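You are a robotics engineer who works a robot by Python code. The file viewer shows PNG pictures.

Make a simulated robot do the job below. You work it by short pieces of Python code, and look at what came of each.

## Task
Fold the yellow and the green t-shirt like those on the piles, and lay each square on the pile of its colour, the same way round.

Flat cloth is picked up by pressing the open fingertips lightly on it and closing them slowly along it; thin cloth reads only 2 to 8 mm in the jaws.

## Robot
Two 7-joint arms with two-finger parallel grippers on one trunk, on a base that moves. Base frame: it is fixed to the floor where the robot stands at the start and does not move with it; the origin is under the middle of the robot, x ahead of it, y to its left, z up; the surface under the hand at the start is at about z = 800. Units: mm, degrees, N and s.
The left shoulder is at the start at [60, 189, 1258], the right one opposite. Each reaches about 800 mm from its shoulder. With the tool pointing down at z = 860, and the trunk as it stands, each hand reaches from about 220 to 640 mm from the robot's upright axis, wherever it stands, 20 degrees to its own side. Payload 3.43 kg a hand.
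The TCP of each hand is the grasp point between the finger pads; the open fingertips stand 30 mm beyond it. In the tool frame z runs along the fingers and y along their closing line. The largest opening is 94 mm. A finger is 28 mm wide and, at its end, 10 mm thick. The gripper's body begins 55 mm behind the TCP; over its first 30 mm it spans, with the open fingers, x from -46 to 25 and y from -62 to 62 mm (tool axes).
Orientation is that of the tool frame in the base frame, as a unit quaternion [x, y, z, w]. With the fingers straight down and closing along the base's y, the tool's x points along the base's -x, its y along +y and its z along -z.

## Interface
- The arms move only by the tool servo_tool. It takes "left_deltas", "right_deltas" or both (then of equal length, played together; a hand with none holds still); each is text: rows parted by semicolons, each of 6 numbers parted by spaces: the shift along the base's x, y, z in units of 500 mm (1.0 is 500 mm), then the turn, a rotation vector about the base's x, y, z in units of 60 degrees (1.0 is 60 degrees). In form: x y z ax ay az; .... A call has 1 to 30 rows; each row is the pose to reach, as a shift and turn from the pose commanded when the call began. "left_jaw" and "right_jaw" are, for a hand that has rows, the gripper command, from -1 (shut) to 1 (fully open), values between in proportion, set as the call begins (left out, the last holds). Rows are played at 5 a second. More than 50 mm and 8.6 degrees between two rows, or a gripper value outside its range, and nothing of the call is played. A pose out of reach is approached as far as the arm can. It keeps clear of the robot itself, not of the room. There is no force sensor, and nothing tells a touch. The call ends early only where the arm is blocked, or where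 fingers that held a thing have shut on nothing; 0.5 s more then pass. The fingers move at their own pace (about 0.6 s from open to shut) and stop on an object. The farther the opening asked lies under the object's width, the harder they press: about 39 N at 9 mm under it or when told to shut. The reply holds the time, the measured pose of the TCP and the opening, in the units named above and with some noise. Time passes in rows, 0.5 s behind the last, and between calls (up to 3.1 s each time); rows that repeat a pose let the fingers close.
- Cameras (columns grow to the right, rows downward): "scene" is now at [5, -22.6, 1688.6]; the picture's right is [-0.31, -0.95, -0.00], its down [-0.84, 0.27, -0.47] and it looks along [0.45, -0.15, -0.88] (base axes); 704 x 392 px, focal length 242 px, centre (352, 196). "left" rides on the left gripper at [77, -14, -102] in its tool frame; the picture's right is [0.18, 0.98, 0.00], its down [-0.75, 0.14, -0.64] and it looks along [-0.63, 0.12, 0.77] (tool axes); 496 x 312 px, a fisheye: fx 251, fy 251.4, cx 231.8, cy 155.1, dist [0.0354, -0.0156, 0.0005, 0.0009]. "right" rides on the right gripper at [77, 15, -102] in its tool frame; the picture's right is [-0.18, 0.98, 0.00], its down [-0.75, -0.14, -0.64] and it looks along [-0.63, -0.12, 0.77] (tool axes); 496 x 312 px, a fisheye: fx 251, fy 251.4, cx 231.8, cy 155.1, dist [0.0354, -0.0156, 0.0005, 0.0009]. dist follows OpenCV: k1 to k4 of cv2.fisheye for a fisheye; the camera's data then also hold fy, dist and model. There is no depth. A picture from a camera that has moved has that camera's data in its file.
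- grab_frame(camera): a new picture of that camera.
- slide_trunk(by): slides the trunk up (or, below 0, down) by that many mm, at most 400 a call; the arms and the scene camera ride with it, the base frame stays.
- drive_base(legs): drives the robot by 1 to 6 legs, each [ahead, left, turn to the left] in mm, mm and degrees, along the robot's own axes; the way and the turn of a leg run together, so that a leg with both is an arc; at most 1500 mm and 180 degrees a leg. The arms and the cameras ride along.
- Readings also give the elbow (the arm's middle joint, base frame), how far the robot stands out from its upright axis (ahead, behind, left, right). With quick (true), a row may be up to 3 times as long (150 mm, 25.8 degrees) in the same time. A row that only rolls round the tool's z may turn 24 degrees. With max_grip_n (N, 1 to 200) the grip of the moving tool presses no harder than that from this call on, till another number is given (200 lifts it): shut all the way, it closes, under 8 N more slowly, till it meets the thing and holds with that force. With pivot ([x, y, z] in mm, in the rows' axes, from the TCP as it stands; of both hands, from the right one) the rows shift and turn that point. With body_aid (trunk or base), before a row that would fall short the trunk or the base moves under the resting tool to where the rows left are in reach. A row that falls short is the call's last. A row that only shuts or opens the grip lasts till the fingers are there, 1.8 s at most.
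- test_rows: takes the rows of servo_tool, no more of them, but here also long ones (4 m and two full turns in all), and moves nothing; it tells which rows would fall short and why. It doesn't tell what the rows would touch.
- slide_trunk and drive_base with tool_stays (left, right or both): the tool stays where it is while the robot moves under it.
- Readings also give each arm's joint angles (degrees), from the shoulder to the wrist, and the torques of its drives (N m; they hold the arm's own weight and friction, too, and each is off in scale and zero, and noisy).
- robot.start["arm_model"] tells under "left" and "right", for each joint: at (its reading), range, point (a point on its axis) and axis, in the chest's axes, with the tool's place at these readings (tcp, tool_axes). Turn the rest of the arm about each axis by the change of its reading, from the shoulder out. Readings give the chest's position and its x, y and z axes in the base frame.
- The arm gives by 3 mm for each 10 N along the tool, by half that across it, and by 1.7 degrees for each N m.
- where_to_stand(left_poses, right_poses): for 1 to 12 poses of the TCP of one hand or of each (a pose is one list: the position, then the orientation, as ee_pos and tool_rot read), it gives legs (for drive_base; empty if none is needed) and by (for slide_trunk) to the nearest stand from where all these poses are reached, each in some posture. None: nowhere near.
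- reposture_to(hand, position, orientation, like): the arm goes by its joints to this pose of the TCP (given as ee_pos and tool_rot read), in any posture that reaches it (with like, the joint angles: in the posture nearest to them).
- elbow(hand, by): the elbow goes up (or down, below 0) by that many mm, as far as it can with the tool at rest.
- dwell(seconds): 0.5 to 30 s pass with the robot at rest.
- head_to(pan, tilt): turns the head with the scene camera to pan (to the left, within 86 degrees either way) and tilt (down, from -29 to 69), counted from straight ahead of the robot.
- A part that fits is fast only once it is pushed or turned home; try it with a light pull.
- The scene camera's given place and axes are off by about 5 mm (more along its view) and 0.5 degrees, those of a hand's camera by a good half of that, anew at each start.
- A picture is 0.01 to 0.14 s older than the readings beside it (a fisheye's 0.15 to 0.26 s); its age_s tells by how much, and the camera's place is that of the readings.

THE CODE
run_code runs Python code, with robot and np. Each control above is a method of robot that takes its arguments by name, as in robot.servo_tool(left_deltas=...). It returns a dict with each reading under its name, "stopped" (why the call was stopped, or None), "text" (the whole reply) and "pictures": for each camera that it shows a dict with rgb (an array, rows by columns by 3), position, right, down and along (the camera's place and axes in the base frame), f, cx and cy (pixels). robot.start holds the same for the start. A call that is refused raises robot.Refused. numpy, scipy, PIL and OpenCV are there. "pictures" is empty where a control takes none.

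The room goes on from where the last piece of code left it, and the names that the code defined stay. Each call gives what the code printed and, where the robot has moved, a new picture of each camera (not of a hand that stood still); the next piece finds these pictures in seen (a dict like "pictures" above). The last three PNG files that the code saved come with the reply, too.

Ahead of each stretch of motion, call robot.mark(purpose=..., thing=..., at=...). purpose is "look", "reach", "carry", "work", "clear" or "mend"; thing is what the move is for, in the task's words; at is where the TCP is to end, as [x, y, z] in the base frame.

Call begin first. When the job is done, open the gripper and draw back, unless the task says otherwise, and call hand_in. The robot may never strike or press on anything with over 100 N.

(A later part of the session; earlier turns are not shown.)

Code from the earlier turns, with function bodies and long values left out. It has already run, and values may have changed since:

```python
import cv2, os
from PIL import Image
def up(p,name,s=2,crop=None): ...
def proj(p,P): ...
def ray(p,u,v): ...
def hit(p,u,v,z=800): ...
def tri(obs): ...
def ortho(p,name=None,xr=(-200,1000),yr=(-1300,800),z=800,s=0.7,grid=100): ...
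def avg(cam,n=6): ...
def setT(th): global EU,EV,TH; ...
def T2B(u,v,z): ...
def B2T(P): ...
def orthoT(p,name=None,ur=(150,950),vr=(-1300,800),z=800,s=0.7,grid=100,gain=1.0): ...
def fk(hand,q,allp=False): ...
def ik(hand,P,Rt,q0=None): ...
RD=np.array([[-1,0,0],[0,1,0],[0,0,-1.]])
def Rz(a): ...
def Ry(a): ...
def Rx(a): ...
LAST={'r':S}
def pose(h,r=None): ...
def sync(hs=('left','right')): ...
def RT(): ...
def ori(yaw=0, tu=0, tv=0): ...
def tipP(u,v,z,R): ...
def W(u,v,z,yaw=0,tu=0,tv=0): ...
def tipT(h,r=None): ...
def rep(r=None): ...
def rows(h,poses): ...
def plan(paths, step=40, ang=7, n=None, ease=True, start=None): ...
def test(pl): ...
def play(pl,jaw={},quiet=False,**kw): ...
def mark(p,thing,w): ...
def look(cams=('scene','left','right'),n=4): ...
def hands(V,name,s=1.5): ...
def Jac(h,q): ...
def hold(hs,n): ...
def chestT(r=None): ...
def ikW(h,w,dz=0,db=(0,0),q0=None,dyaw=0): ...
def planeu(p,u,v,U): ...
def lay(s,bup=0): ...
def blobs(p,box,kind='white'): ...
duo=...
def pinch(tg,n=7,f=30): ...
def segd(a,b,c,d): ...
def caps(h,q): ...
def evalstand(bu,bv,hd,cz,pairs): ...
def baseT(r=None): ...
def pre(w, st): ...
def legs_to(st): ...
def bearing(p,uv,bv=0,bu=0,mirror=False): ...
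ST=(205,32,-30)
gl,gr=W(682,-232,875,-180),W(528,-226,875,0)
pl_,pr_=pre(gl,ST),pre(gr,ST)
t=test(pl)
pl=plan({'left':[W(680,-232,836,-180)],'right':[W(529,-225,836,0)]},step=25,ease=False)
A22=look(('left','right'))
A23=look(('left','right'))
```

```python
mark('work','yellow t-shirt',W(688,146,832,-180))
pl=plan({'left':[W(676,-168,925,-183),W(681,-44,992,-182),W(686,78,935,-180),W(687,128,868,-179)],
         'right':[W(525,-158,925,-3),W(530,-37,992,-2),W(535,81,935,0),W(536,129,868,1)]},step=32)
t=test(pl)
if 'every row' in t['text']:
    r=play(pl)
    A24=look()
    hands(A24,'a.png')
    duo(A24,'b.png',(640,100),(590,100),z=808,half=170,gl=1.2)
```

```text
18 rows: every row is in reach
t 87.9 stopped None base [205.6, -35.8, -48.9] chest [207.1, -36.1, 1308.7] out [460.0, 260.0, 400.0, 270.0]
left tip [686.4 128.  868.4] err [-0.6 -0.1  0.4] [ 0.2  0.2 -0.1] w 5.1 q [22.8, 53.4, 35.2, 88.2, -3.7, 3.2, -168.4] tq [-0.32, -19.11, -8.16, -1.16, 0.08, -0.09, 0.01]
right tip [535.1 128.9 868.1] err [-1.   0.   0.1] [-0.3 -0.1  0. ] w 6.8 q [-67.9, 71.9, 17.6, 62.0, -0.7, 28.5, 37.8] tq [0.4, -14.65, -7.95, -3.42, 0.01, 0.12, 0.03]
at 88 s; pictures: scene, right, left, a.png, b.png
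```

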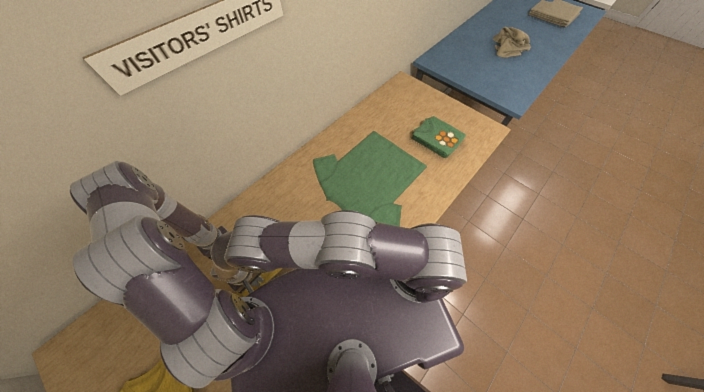

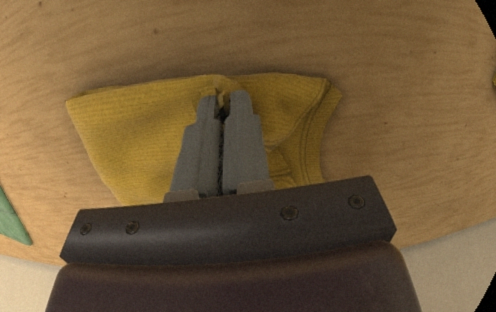

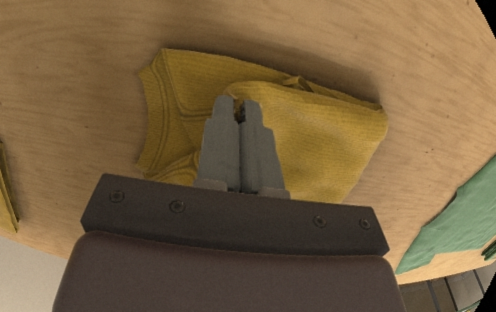

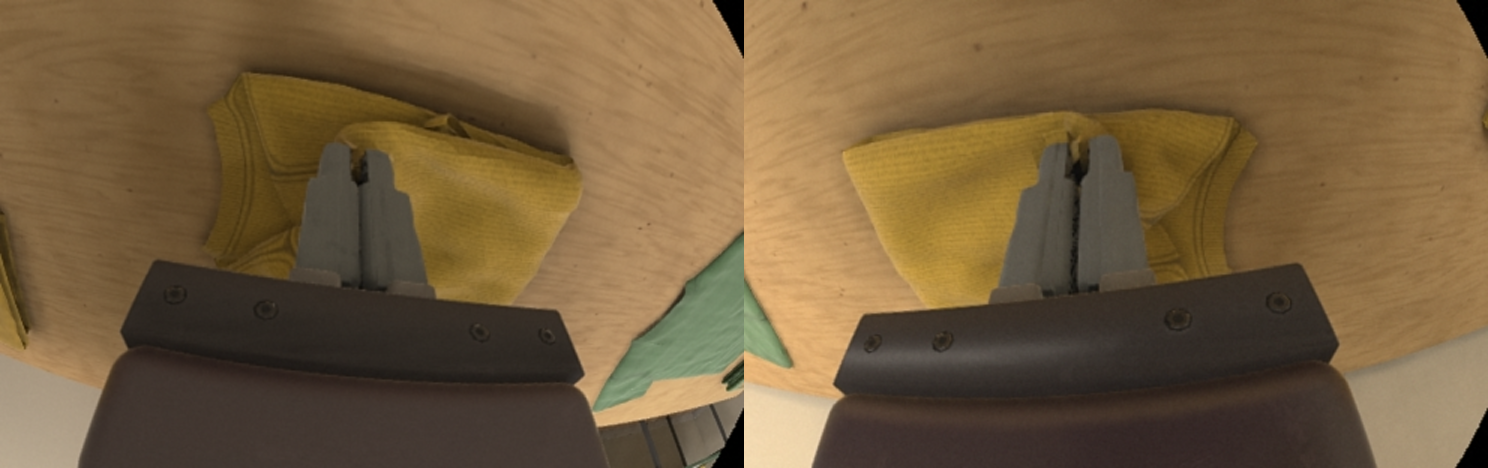

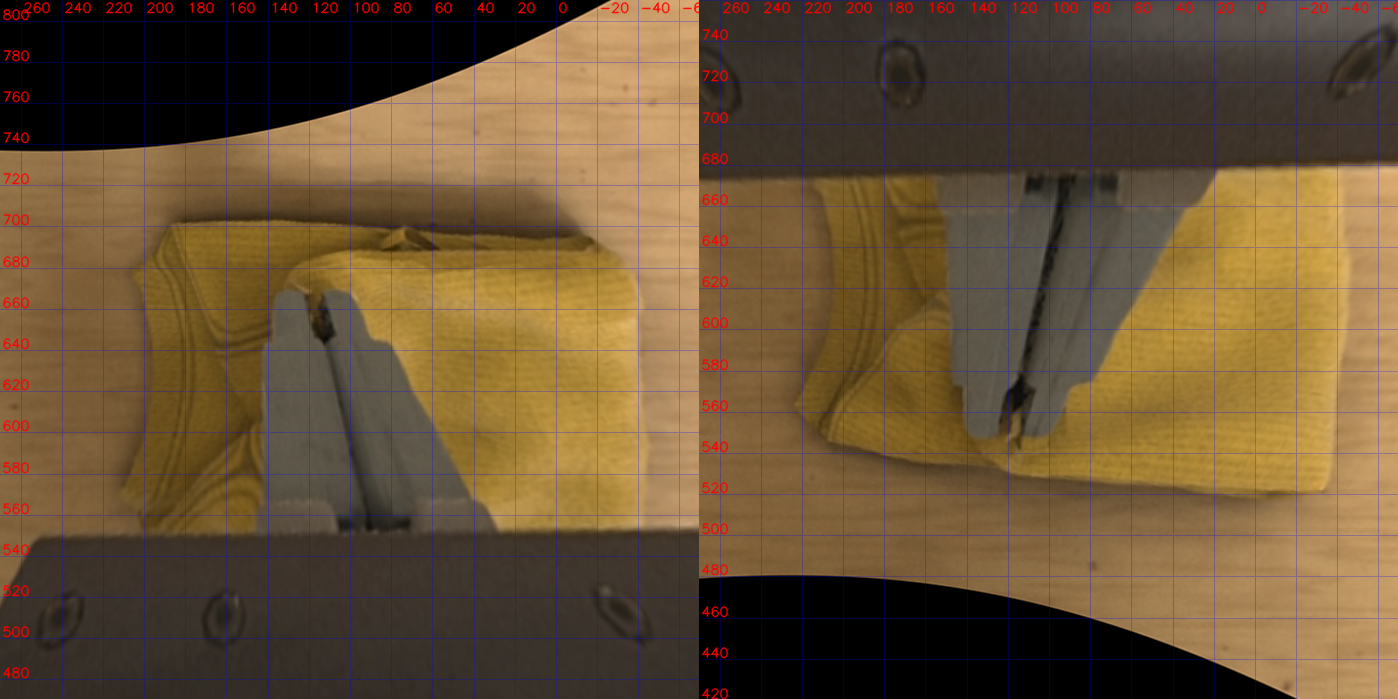

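```python
pl=plan({'left':[W(687,143,830,-178)],'right':[W(536,149,831,1)]},step=16)
r=play(pl)
mark('clear','yellow t-shirt',W(687,212,826,-172))
pl={'left':[W(687,152,829,-177),W(687,170,826,-176),W(687,190,824,-174),W(687,210,823,-172)],
    'right':[W(537,158,830,1),W(538,176,828,1),W(539,196,826,1),W(540,216,824,1)]}
t=test(pl)
if 'every row' in t['text']:
    r=play(pl,jaw={'left':38,'right':38},max_grip_n=200)
    A25=look()
    hands(A25,'a.png')
    duo(A25,'b.png',(640,100),(590,100),z=812,half=170,gl=1.2)
```

```text
t 89.3 stopped None base [205.6, -35.8, -48.9] chest [207.3, -35.9, 1308.7] out [450.0, 260.0, 420.0, 270.0]
left tip [686.7 143.2 830.1] err [-0.4  0.2  0.1] [ 0.  -0.1  0.1] w 5.1 q [25.5, 61.1, 34.4, 83.2, -3.4, 1.2, -170.2] tq [-0.29, -18.63, -7.95, -1.22, 0.04, -0.16, 0.0]
right tip [535.2 148.8 831.6] err [-0.8 -0.   0.6] [-0.5 -0.1  0. ] w 6.8 q [-69.7, 82.0, 14.0, 52.5, -0.7, 31.5, 39.7] tq [0.19, -14.27, -8.07, -3.9, 0.06, 0.01, -0.01]
4 rows: right hand would fall short: row 1, 2, 3, 4 (row 1: the arm would meet the robot's body; short by 9.0 mm and 0.0 degrees; no clear posture reaches the last pose from here; it does with the base -71.0 mm ahead and 71.0 to the left; it does with the tool turned by [29.0, -9.0, 0.0] degrees about the base axes; with body_aid the robot looks for a place from which the rows are in reach)
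at 89 s; pictures: scene, right, left
```

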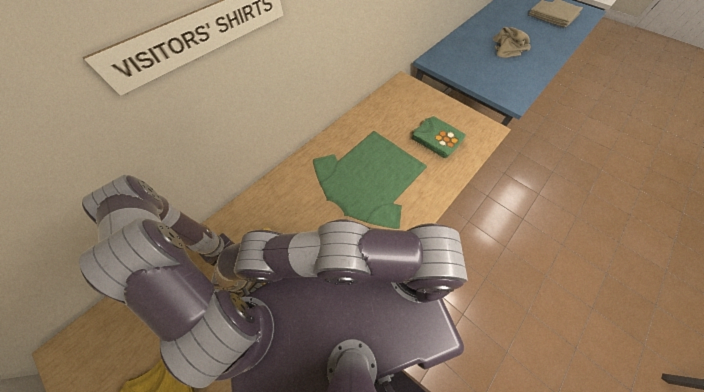

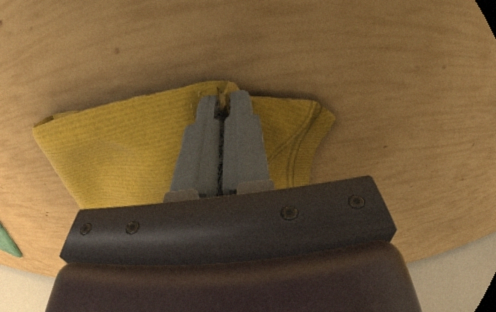

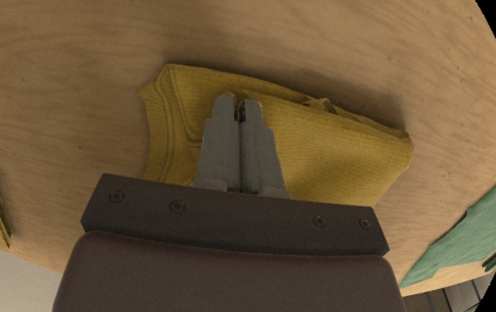

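```python
ST=(185,280,-30)
print(evalstand(*ST,1309,[(W(687,143,830,-178),W(536,149,831,1)),(W(687,210,823,-180),W(540,216,824,1)),(W(686,158,806,-184),W(556,168,806,-4))]))
mark('work','yellow t-shirt',W(687,143,830,-178))
r=robot.drive_base(legs=legs_to(ST),tool_stays='both'); LAST['r']=r; rep(); print(baseT()); print([l for l in r['text'].split('\n') if 'reach' in l or 'short' in l])
```

```text
(np.float64(0.0), 15, [(17, -140, 22, 12), (26, -149, 14, 16), (15, -147, 20, 16)])
t 94.7 stopped None base [261.5, 202.5, -49.8] chest [265.3, 200.1, 1308.9] out [590.0, 260.0, 260.0, 280.0]
left tip [683.2 138.  830.2] err [-3.8 -5.   0.2] [ 0.   0.  -0.5] w 5.1 q [-7.2, 74.4, 20.7, 62.3, -0.1, 22.5, -140.9] tq [-0.67, -23.39, -9.64, -2.92, -0.11, -0.14, 0.05]
right tip [532.7 144.6 831.5] err [-3.2 -4.3  0.5] [-0.1  0.1 -0.3] w 6.8 q [-39.4, 67.3, 27.3, 72.1, -0.6, 13.3, 8.9] tq [-0.12, -13.25, -6.17, -1.58, -0.06, 0.08, 0.04]
(np.float64(180.35892485253822), np.float64(277.23484309522945), np.float64(-30.599999999999998))
[]
at 95 s; pictures: scene, right, left
```

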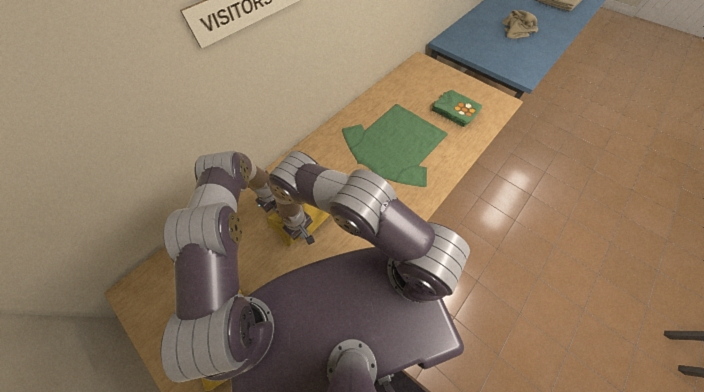

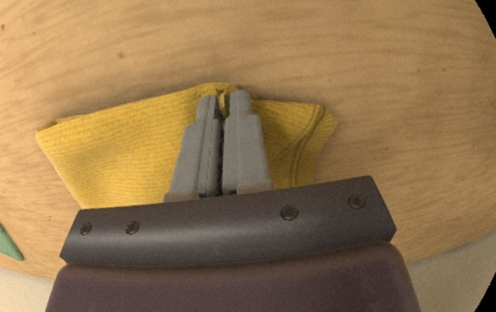

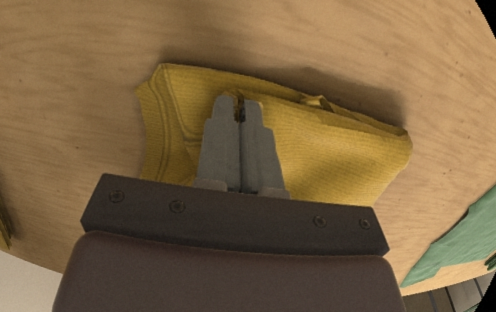

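```python
sync()
mark('clear','yellow t-shirt',W(683,204,823,-180))
pl={'left':[W(683,146,829,-178),W(683,164,826,-179),W(683,184,824,-180),W(683,202,823,-180)],
    'right':[W(534,153,830,1),W(535,171,828,0),W(537,191,826,0),W(539,209,825,0)]}
t=test(pl)
if 'every row' in t['text']:
    r=play(pl,jaw={'left':38,'right':38},max_grip_n=200)
    A25=look()
    hands(A25,'a.png')
    duo(A25,'b.png',(640,100),(590,100),z=812,half=170,gl=1.2)
```

```text
4 rows: every row is in reach
t 95.9 stopped None base [261.4, 202.4, -49.8] chest [265.1, 200.9, 1308.7] out [560.0, 260.0, 270.0, 280.0]
left tip [682.3 202.8 822.9] err [-0.7  0.9 -0.1] [-0.2  0.1  0.2] w 38.1 q [0.1, 70.3, 25.7, 68.9, 0.8, 15.0, -150.2] tq [-0.73, -22.02, -8.81, -2.24, -0.19, 0.07, -0.01]
right tip [538.2 209.8 825. ] err [-0.8  0.8  0. ] [0.1 0.  0.2] w 37.8 q [-47.9, 71.3, 24.6, 66.9, 0.2, 17.0, 17.1] tq [0.9, -13.91, -6.56, -2.02, 0.04, 0.01, 0.02]
at 96 s; pictures: scene, right, left, a.png, b.png
```

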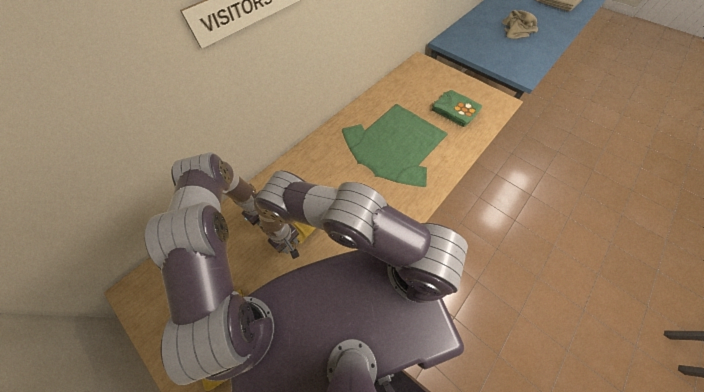

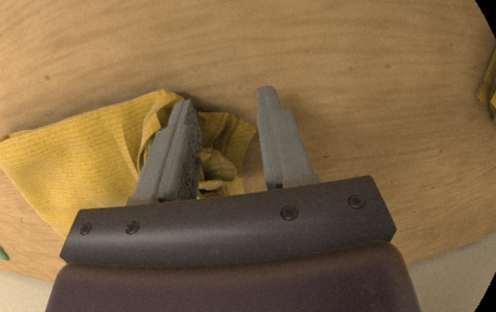

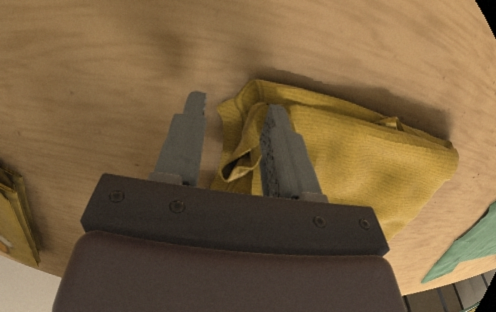

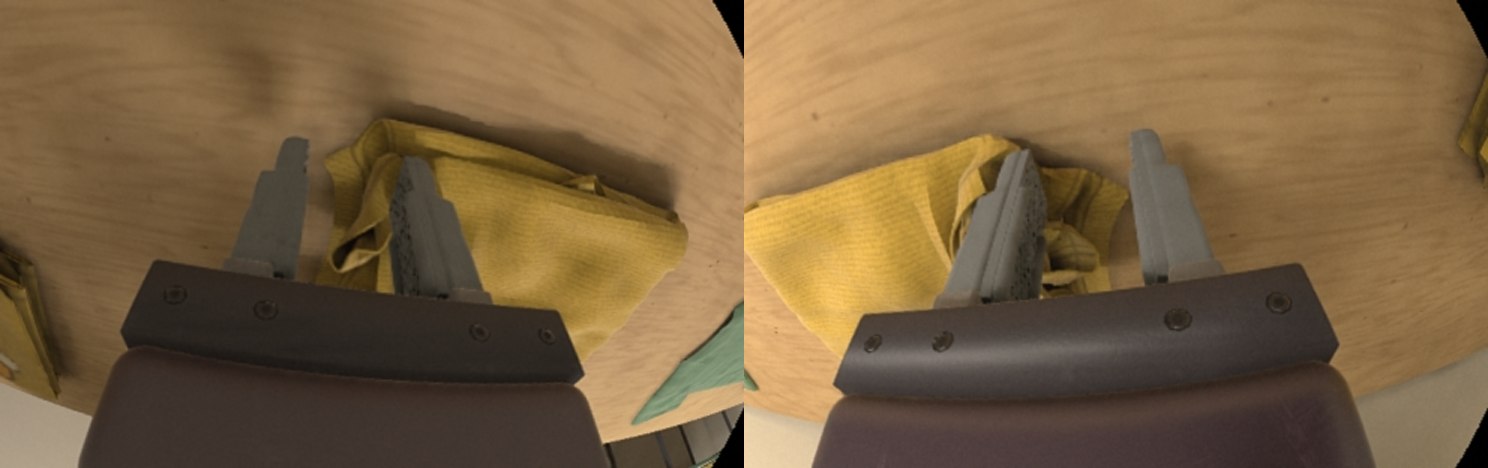

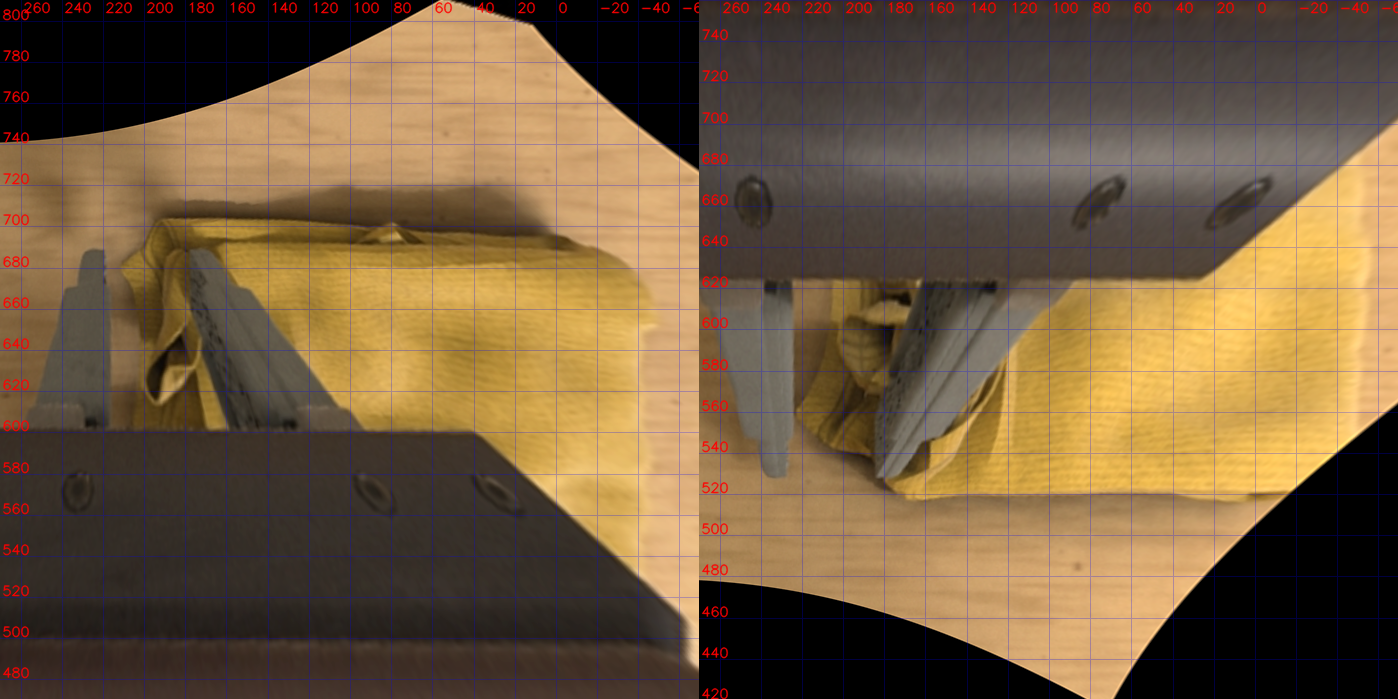

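```python
mark('reach','yellow t-shirt',W(684,162,806,-184))
pl=plan({'left':[W(683,210,845,-181),W(684,170,872,-183)],'right':[W(542,217,847,0),W(554,176,872,-3)]},step=26)
t=test(pl)
if 'every row' in t['text']:
    r=play(pl,jaw={'left':64,'right':64})
    A26=look()
    hands(A26,'a.png')
    duo(A26,'b.png',(640,100),(590,100),z=815,half=170,gl=1.2)
```

```text
5 rows: every row is in reach
t 97.5 stopped None base [261.4, 202.4, -49.8] chest [264.8, 200.6, 1308.9] out [580.0, 260.0, 260.0, 280.0]
left tip [682.8 170.5 872.5] err [-1.1  0.3  0.5] [0.2 0.1 0.1] w 64.0 q [-3.8, 63.3, 24.6, 72.4, -0.4, 19.8, -148.3] tq [-0.14, -21.94, -9.47, -2.82, 0.0, -0.07, -0.07]
right tip [553.2 176.3 871.9] err [-0.8  0.1 -0.1] [ 0.3  0.2 -0.1] w 63.7 q [-42.9, 63.0, 25.1, 72.5, 0.9, 19.2, 14.8] tq [0.03, -13.12, -7.41, -2.87, -0.06, 0.12, 0.04]
at 97 s; pictures: scene, right, left, a.png, b.png
```

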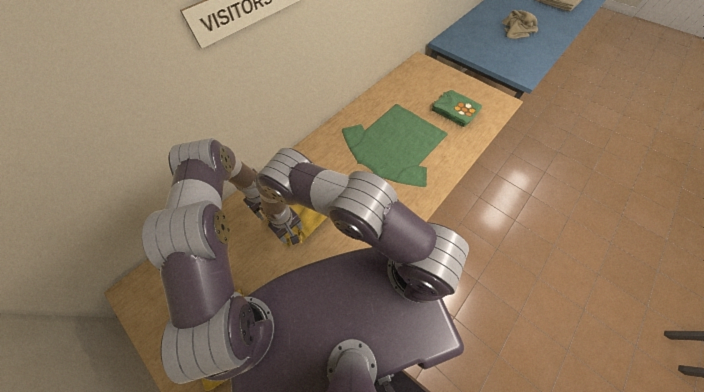

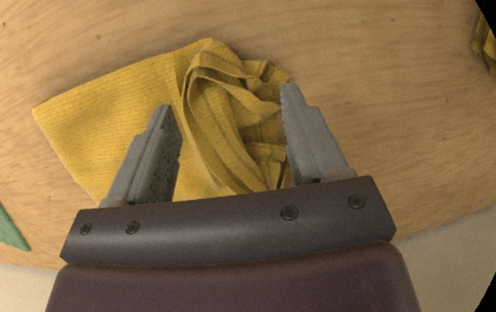

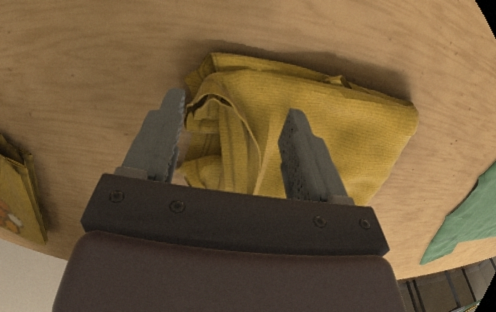

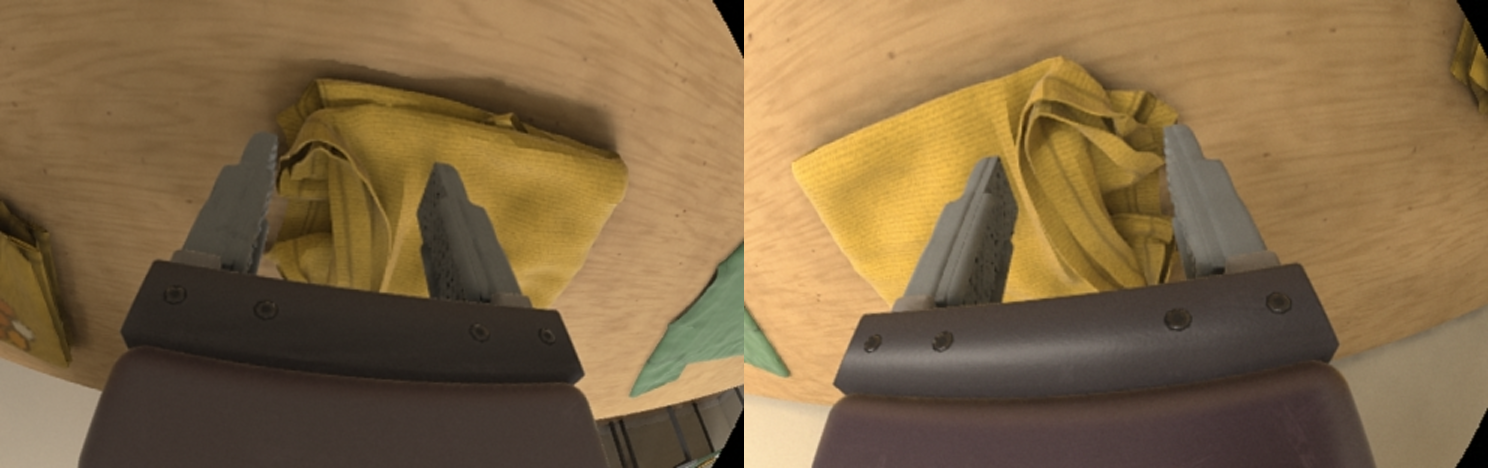

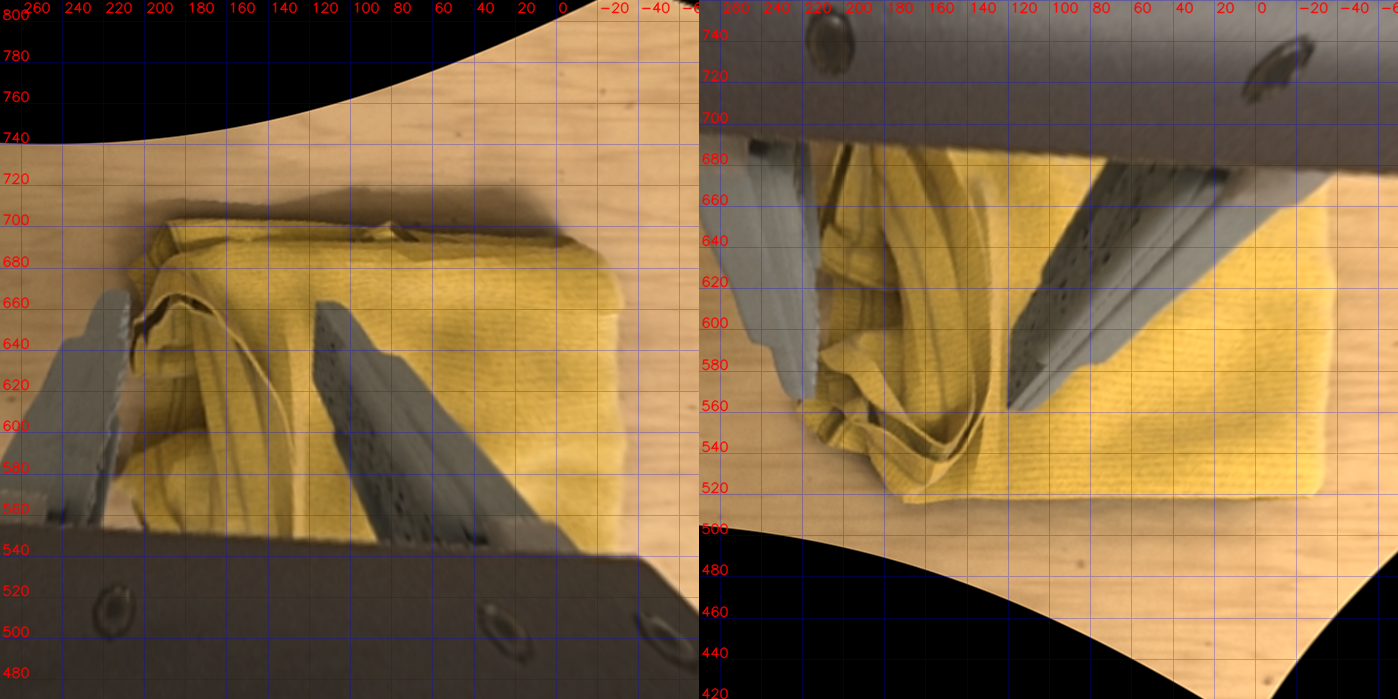

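```python
mark('work','yellow t-shirt',W(594,185,824,0))
pl=plan({'right':[W(585,100,868,-2),W(594,72,842,0),W(595,95,829,0),W(595,140,827,0),W(595,186,823,0)],
         'left':[W(715,168,876,-183),W(724,166,878,-183),W(724,166,878,-183),W(724,166,878,-183),W(724,166,878,-183)]},step=26)
t=test(pl)
if 'every row' in t['text']:
    r=play(pl)
    A27=look()
    hands(A27,'a.png')
    duo(A27,'b.png',(640,100),(590,100),z=815,half=170,gl=1.2)
```

```text
11 rows: every row is in reach
t 100.0 stopped None base [261.4, 202.4, -49.8] chest [265.0, 200.4, 1308.9] out [610.0, 260.0, 260.0, 280.0]
left tip [723.8 166.4 878.5] err [-0.1  0.3  0.5] [0.1 0.1 0.1] w 64.0 q [-1.4, 68.1, 19.8, 64.8, -0.2, 27.4, -150.9] tq [-0.4, -22.71, -10.48, -3.48, -0.1, 0.05, -0.05]
right tip [594.2 186.4 823.3] err [-0.8  0.5  0.3] [-0.2 -0.  -0. ] w 63.7 q [-43.3, 79.6, 17.8, 54.9, -0.6, 27.6, 13.4] tq [0.69, -14.92, -7.37, -2.86, 0.08, 0.0, -0.01]
at 100 s; pictures: scene, right, left, a.png, b.png
```

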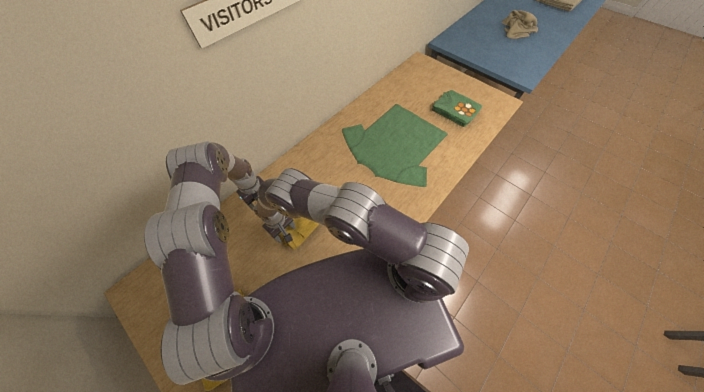

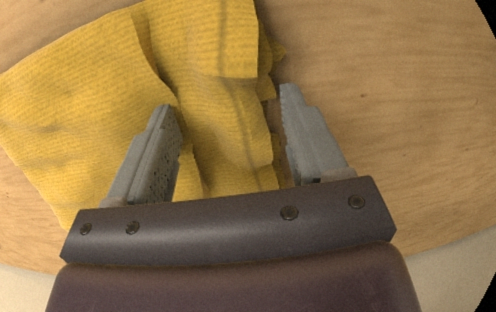

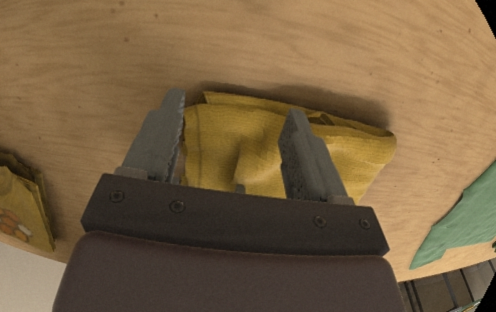

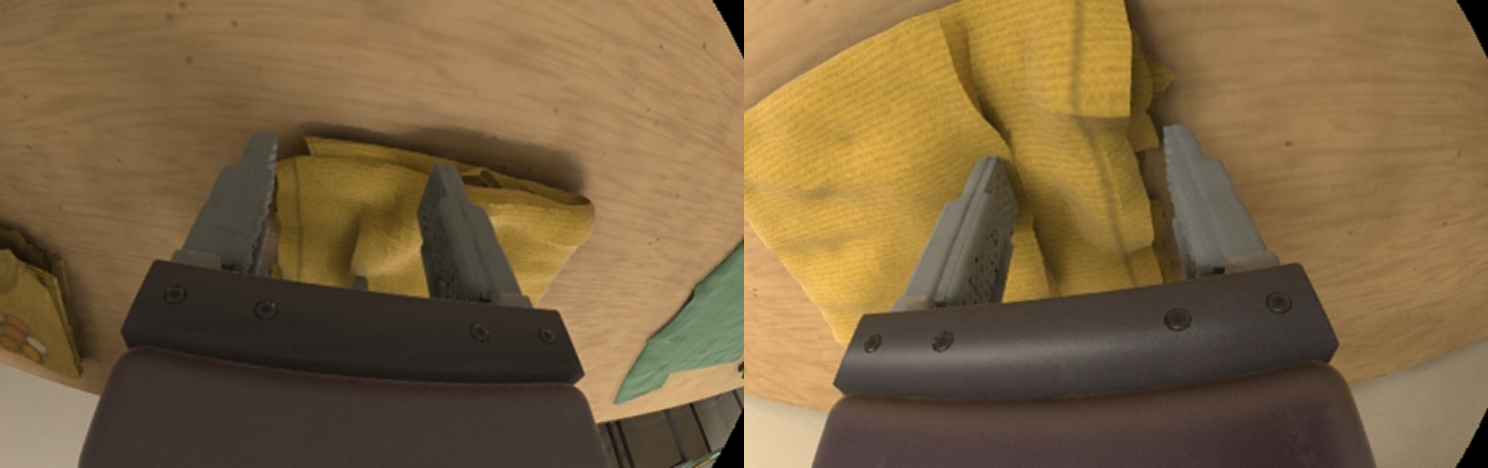

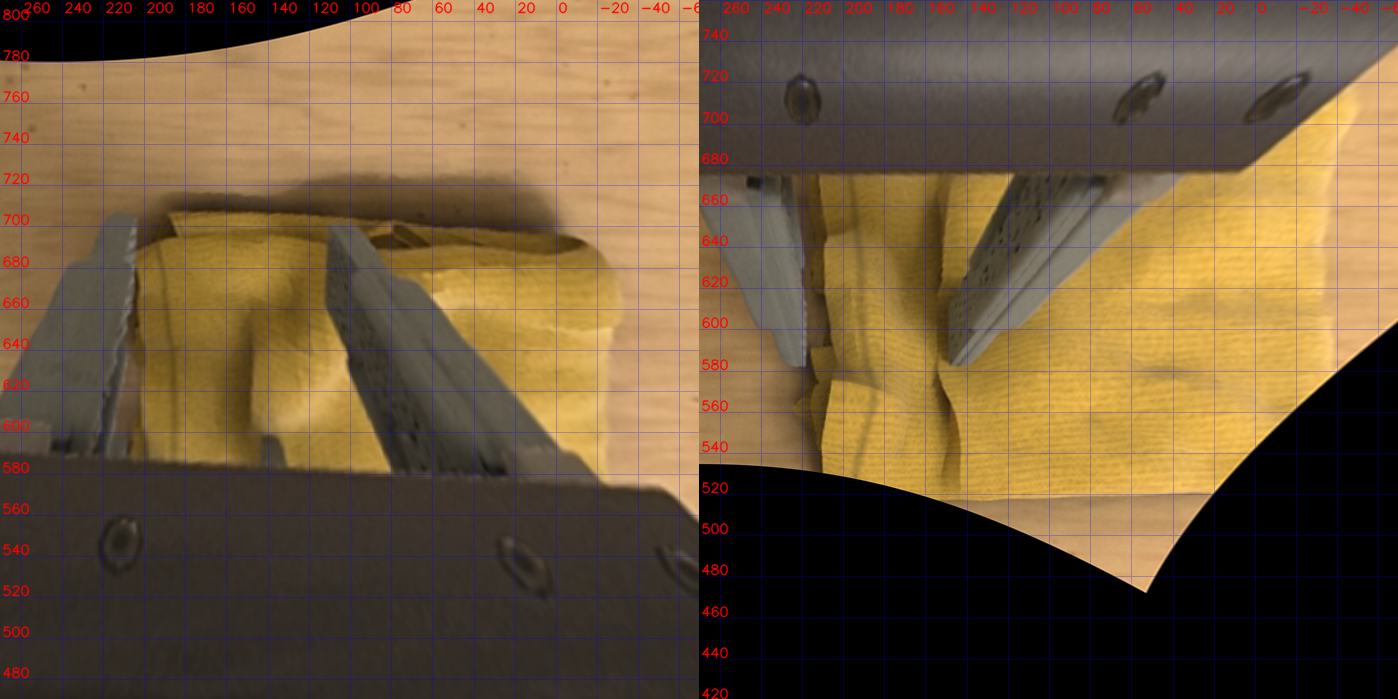

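```python
mark('reach','yellow t-shirt',W(682,164,802,-184))
pl=plan({'right':[W(585,186,848,-1),W(552,173,842,-4),W(551,173,803,-4)],
         'left':[W(714,165,868,-183),W(683,164,845,-184),W(682,164,802,-184)]},step=22)
t=test(pl)
if 'every row' in t['text']:
    r=play(pl,jaw={'left':62,'right':62})
    A28=look(('left','right')); hands(A28,'a.png')
```

```text
7 rows: every row is in reach
t 102.0 stopped None base [261.4, 202.4, -49.8] chest [262.6, 201.5, 1309.3] out [580.0, 260.0, 260.0, 280.0]
left tip [681.5 163.2 805. ] err [-0.4 -0.6  3. ] [-0.5  0.2  0. ] w 61.0 q [-4.3, 77.3, 22.4, 60.6, 1.2, 19.5, -150.5] tq [-0.41, -17.94, -6.38, -1.75, -0.02, -0.17, -0.03]
right tip [551.2 172.3 808.6] err [-0.  -0.3  5.6] [-0.7 -0.4 -0.1] w 61.0 q [-42.9, 75.1, 24.3, 62.4, -2.5, 17.9, 19.0] tq [-0.17, -8.72, -3.63, -1.23, 0.05, -0.46, 0.0]
at 102 s; pictures: scene, right, left, a.png
```

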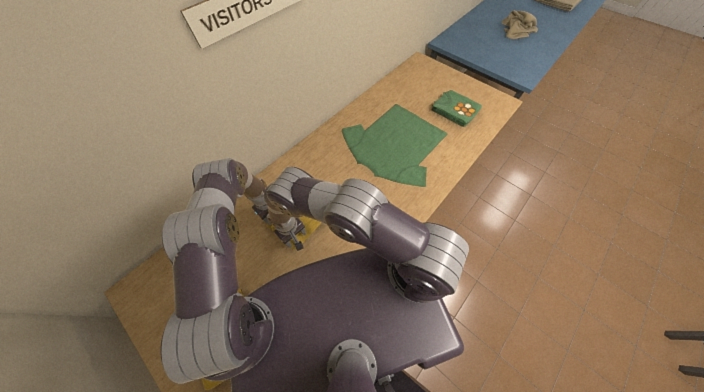

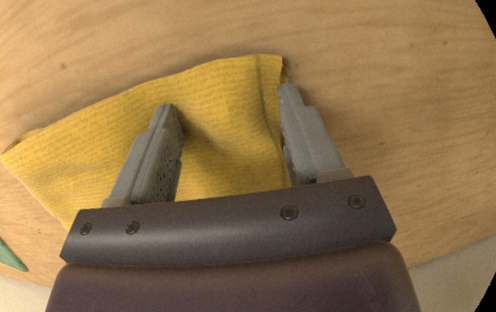

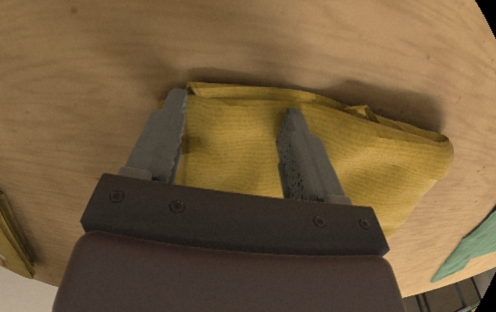

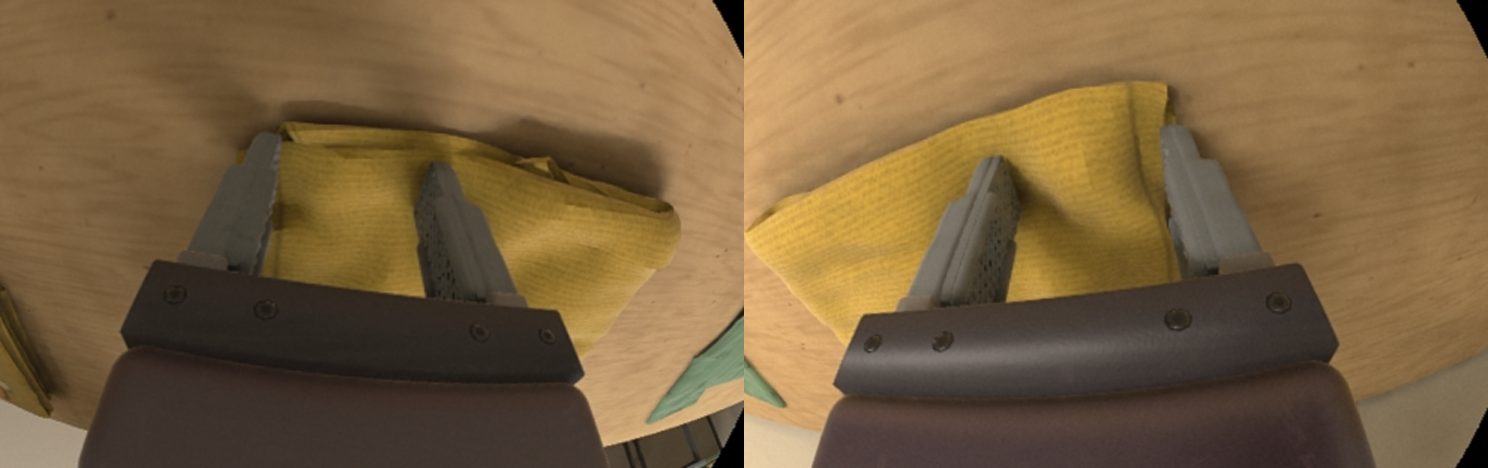

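```python
mark('work','yellow t-shirt',W(682,164,802,-184))
r=play({'left':[W(682,164,802,-184,0,-1.5)]*9,'right':[W(551,173,804,-4,0,-2.5)]*9},jaw={'left':0,'right':0},max_grip_n=35)
A29=look(('left','right')); hands(A29,'a.png')
```

```text
t 104.3 stopped None base [261.4, 202.4, -49.8] chest [262.4, 201.0, 1309.0] out [580.0, 260.0, 260.0, 280.0]
left tip [682.1 163.2 806.1] err [-0.1 -0.6  4.1] [-0.3 -0.2  0.2] w 10.5 q [-3.7, 76.3, 23.3, 61.6, 4.6, 17.6, -154.1] tq [-0.11, -16.83, -5.96, -1.57, -0.39, -0.14, -0.02]
right tip [551.9 173.6 809.2] err [0.6 0.6 5.2] [ 0.  -0.4 -0.1] w 9.5 q [-44.1, 75.4, 24.1, 61.8, -7.9, 19.1, 25.3] tq [-0.75, -8.86, -3.0, -0.47, 0.22, -0.02, 0.01]
at 104 s; pictures: scene, right, left, a.png
```

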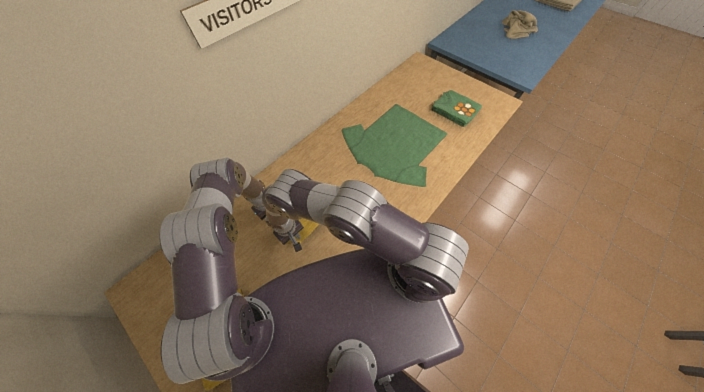

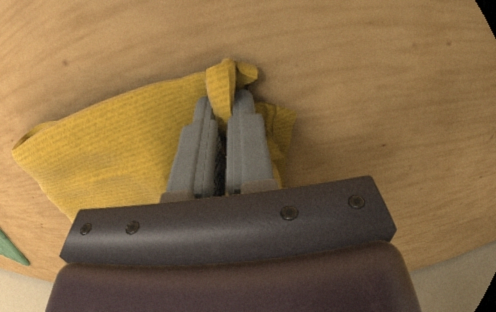

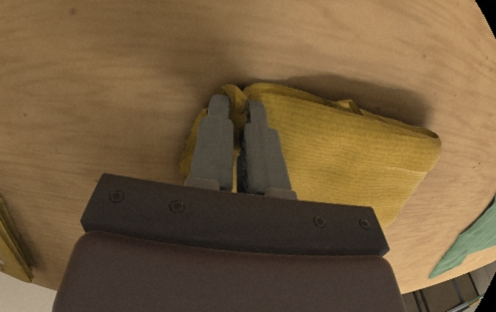

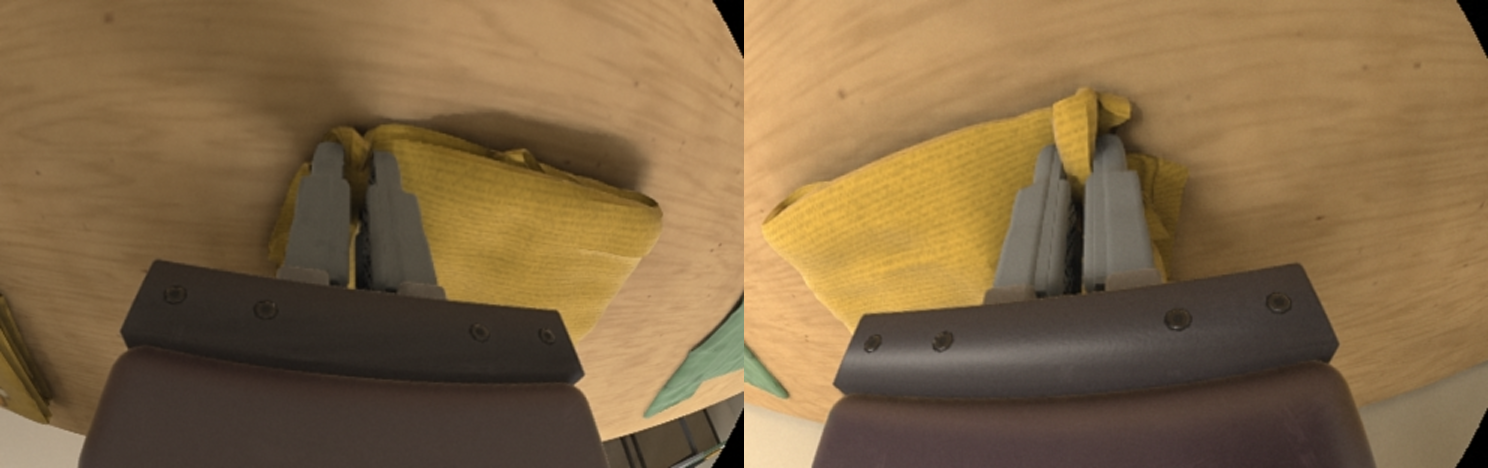

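```python
duo(A29,'a.png',(660,150),(570,150),z=806,half=100,gl=1.3,gr=1.2)
a=cv2.resize(A29['left']['rgb'][60:200,160:320],None,fx=4.5,fy=4.5,interpolation=cv2.INTER_CUBIC); b=cv2.resize(A29['right']['rgb'][50:190,160:320],None,fx=4.5,fy=4.5,interpolation=cv2.INTER_CUBIC)
Image.fromarray(np.clip(np.hstack([a,b])*1.5,0,255).astype(np.uint8)).save('b.png')
```

```text
at 104 s; pictures: a.png, b.png
```

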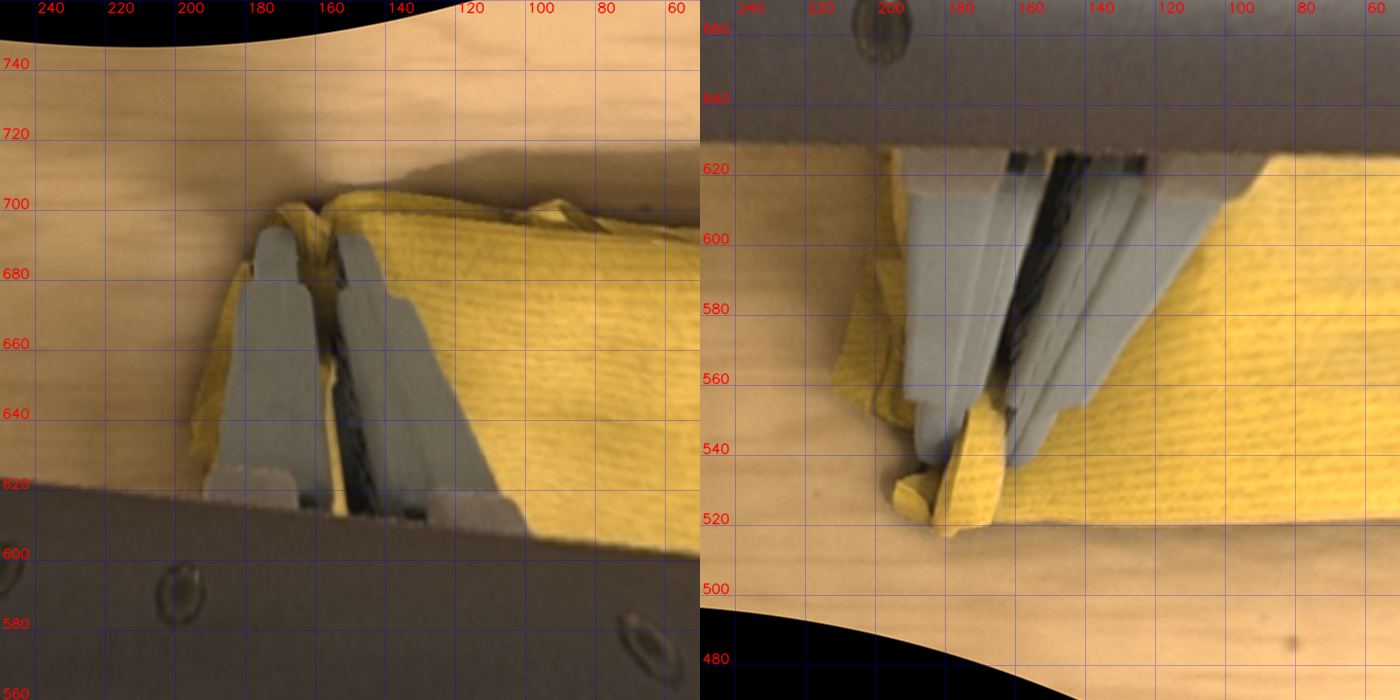

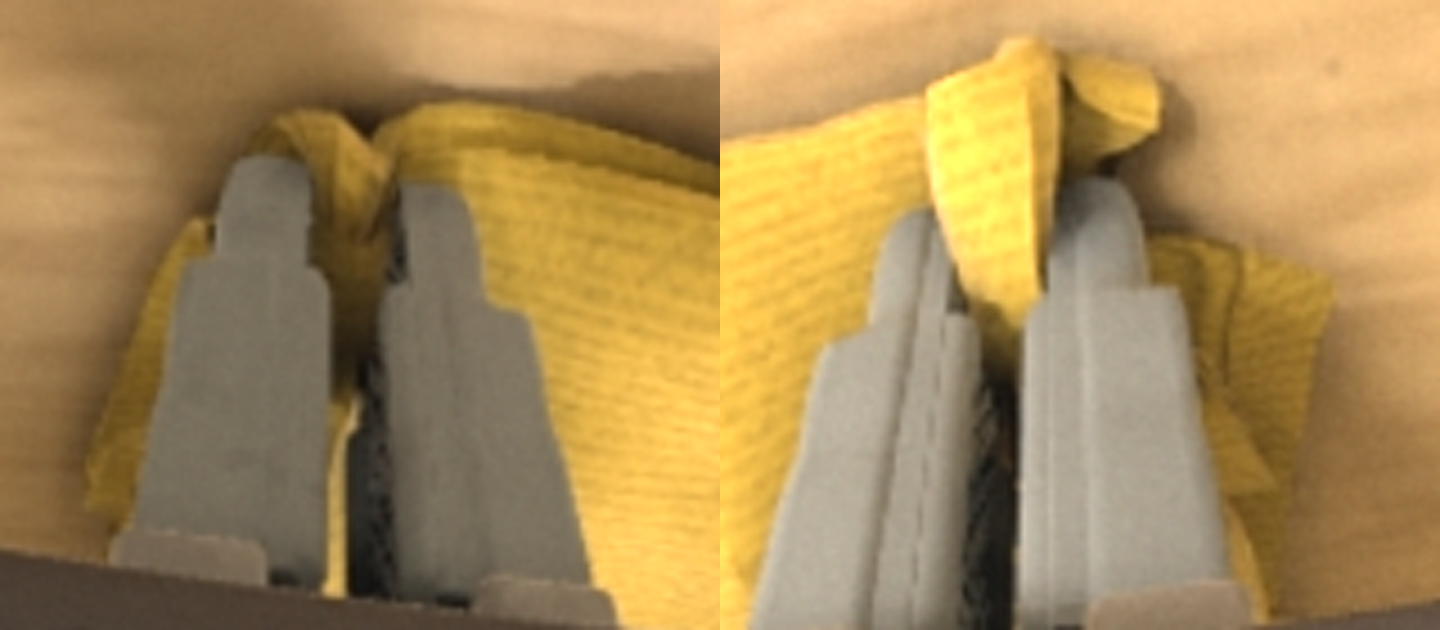

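```python
mark('carry','yellow t-shirt',W(682,150,885,-184))
pl=plan({'left':[W(682,156,885,-184)],'right':[W(551,165,888,-4)]},step=22)
r=play(pl)
A30=look(); hands(A30,'a.png')
```

```text
t 106.0 stopped None base [261.4, 202.5, -49.8] chest [264.7, 200.4, 1309.0] out [580.0, 260.0, 260.0, 280.0]
left tip [681.4 155.8 885.7] err [-0.6 -0.   0.7] [-0.2 -0.   0.2] w 10.3 q [-5.4, 61.5, 24.6, 72.4, 0.4, 21.3, -148.4] tq [-0.2, -22.08, -10.58, -3.54, -0.09, -0.13, -0.09]
right tip [550.3 164.6 888.3] err [-0.7 -0.3  0.3] [-0.2 -0.   0. ] w 8.9 q [-41.7, 58.9, 26.8, 75.1, -0.7, 19.1, 16.1] tq [0.4, -12.65, -7.13, -2.45, -0.04, 0.27, 0.07]
at 106 s; pictures: scene, right, left, a.png
```

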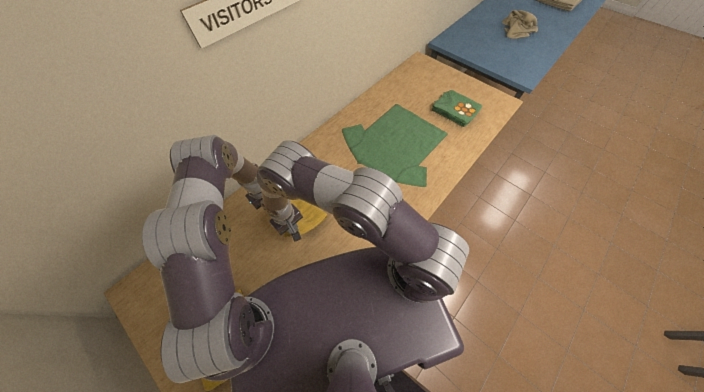

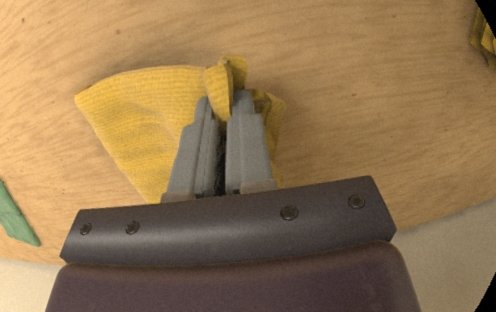

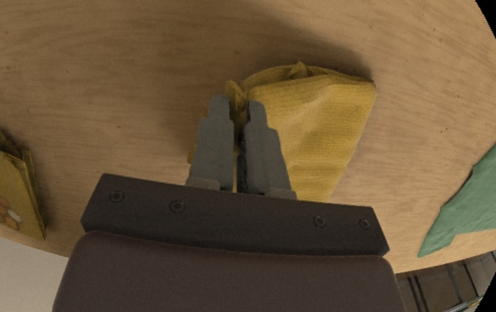

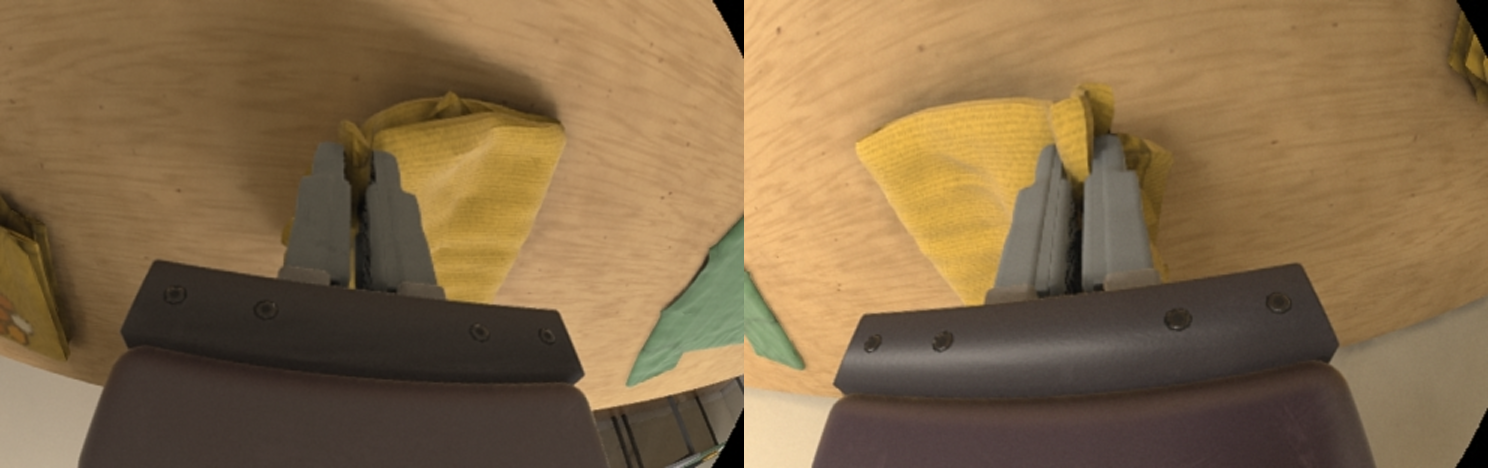

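```python
PILE={'o':np.array([358.,582.]),'ang':-14.0}
def PW(a,l,z,hand,half=65.5,tu=0,dy=0):
    an=np.radians(PILE['ang']); ea=np.array([np.cos(an),np.sin(an)]); el=np.array([-np.sin(an),np.cos(an)])
    p=PILE['o']+a*ea+(l+(half if hand=='left' else -half))*el
    R=RT()@Rz(PILE['ang'])@Ry(-tu)@Rz((-90 if hand=='left' else 90)+dy)@RD
    return tipP(p[0],p[1],z,R)
ST=(60,455,0)
print(evalstand(*ST,1309,[(PW(a,0,z,'left'),PW(a,0,z,'right')) for a,z in ((0,1040),(90,970),(172,850),(250,845))]))
gl,gr=pre(PW(0,0,1045,'left'),ST),pre(PW(0,0,1045,'right'),ST); print(B2T(gl[0]),B2T(gr[0]))
mark('carry','yellow t-shirt',PW(172,0,852,'left'))
pl=plan({'left':[W(680,135,985,-184),W(640,185,1040,-168),gl],'right':[W(549,144,987,-4),W(512,158,1040,12),gr]},step=32,ang=6)
t=test(pl)
if 'every row' in t['text']:
    r=play(pl)
    A31=look(); hands(A31,'a.png')
    print(legs_to(ST))
```

```text
(np.float64(0.0), 39, [(39, -103, 5, 17), (39, -100, 9, 17), (39, -98, 17, 21), (39, -97, 35, 36)])
[ 547.40489603  281.45955798 1075.        ] [ 455.42284609  188.18414595 1075.        ]
13 rows: every row is in reach
t 109.3 stopped None base [261.4, 202.4, -49.8] chest [263.6, 201.1, 1308.9] out [360.0, 260.0, 300.0, 280.0]
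left tip [ 547.4  281.2 1045.3] err [-0.1 -0.1  0.3] [-0.2 -0.1  0. ] w 9.7 q [-0.1, 11.9, 36.9, 122.3, -0.2, 8.6, -103.9] tq [0.06, -11.6, -8.21, -2.1, 0.07, 0.1, 0.1]
right tip [ 455.5  187.7 1045.8] err [ 0.2 -0.5  0.8] [ 0.   0.2 -0.1] w 8.9 q [-48.6, 22.2, 31.0, 106.6, 0.0, 20.2, -27.1] tq [0.54, -9.25, -6.82, -2.43, -0.15, 0.19, -0.03]
[[-164.9278892807182, 141.52020891436425, 30.599999999999998]]
at 109 s; pictures: scene, right, left, a.png
```

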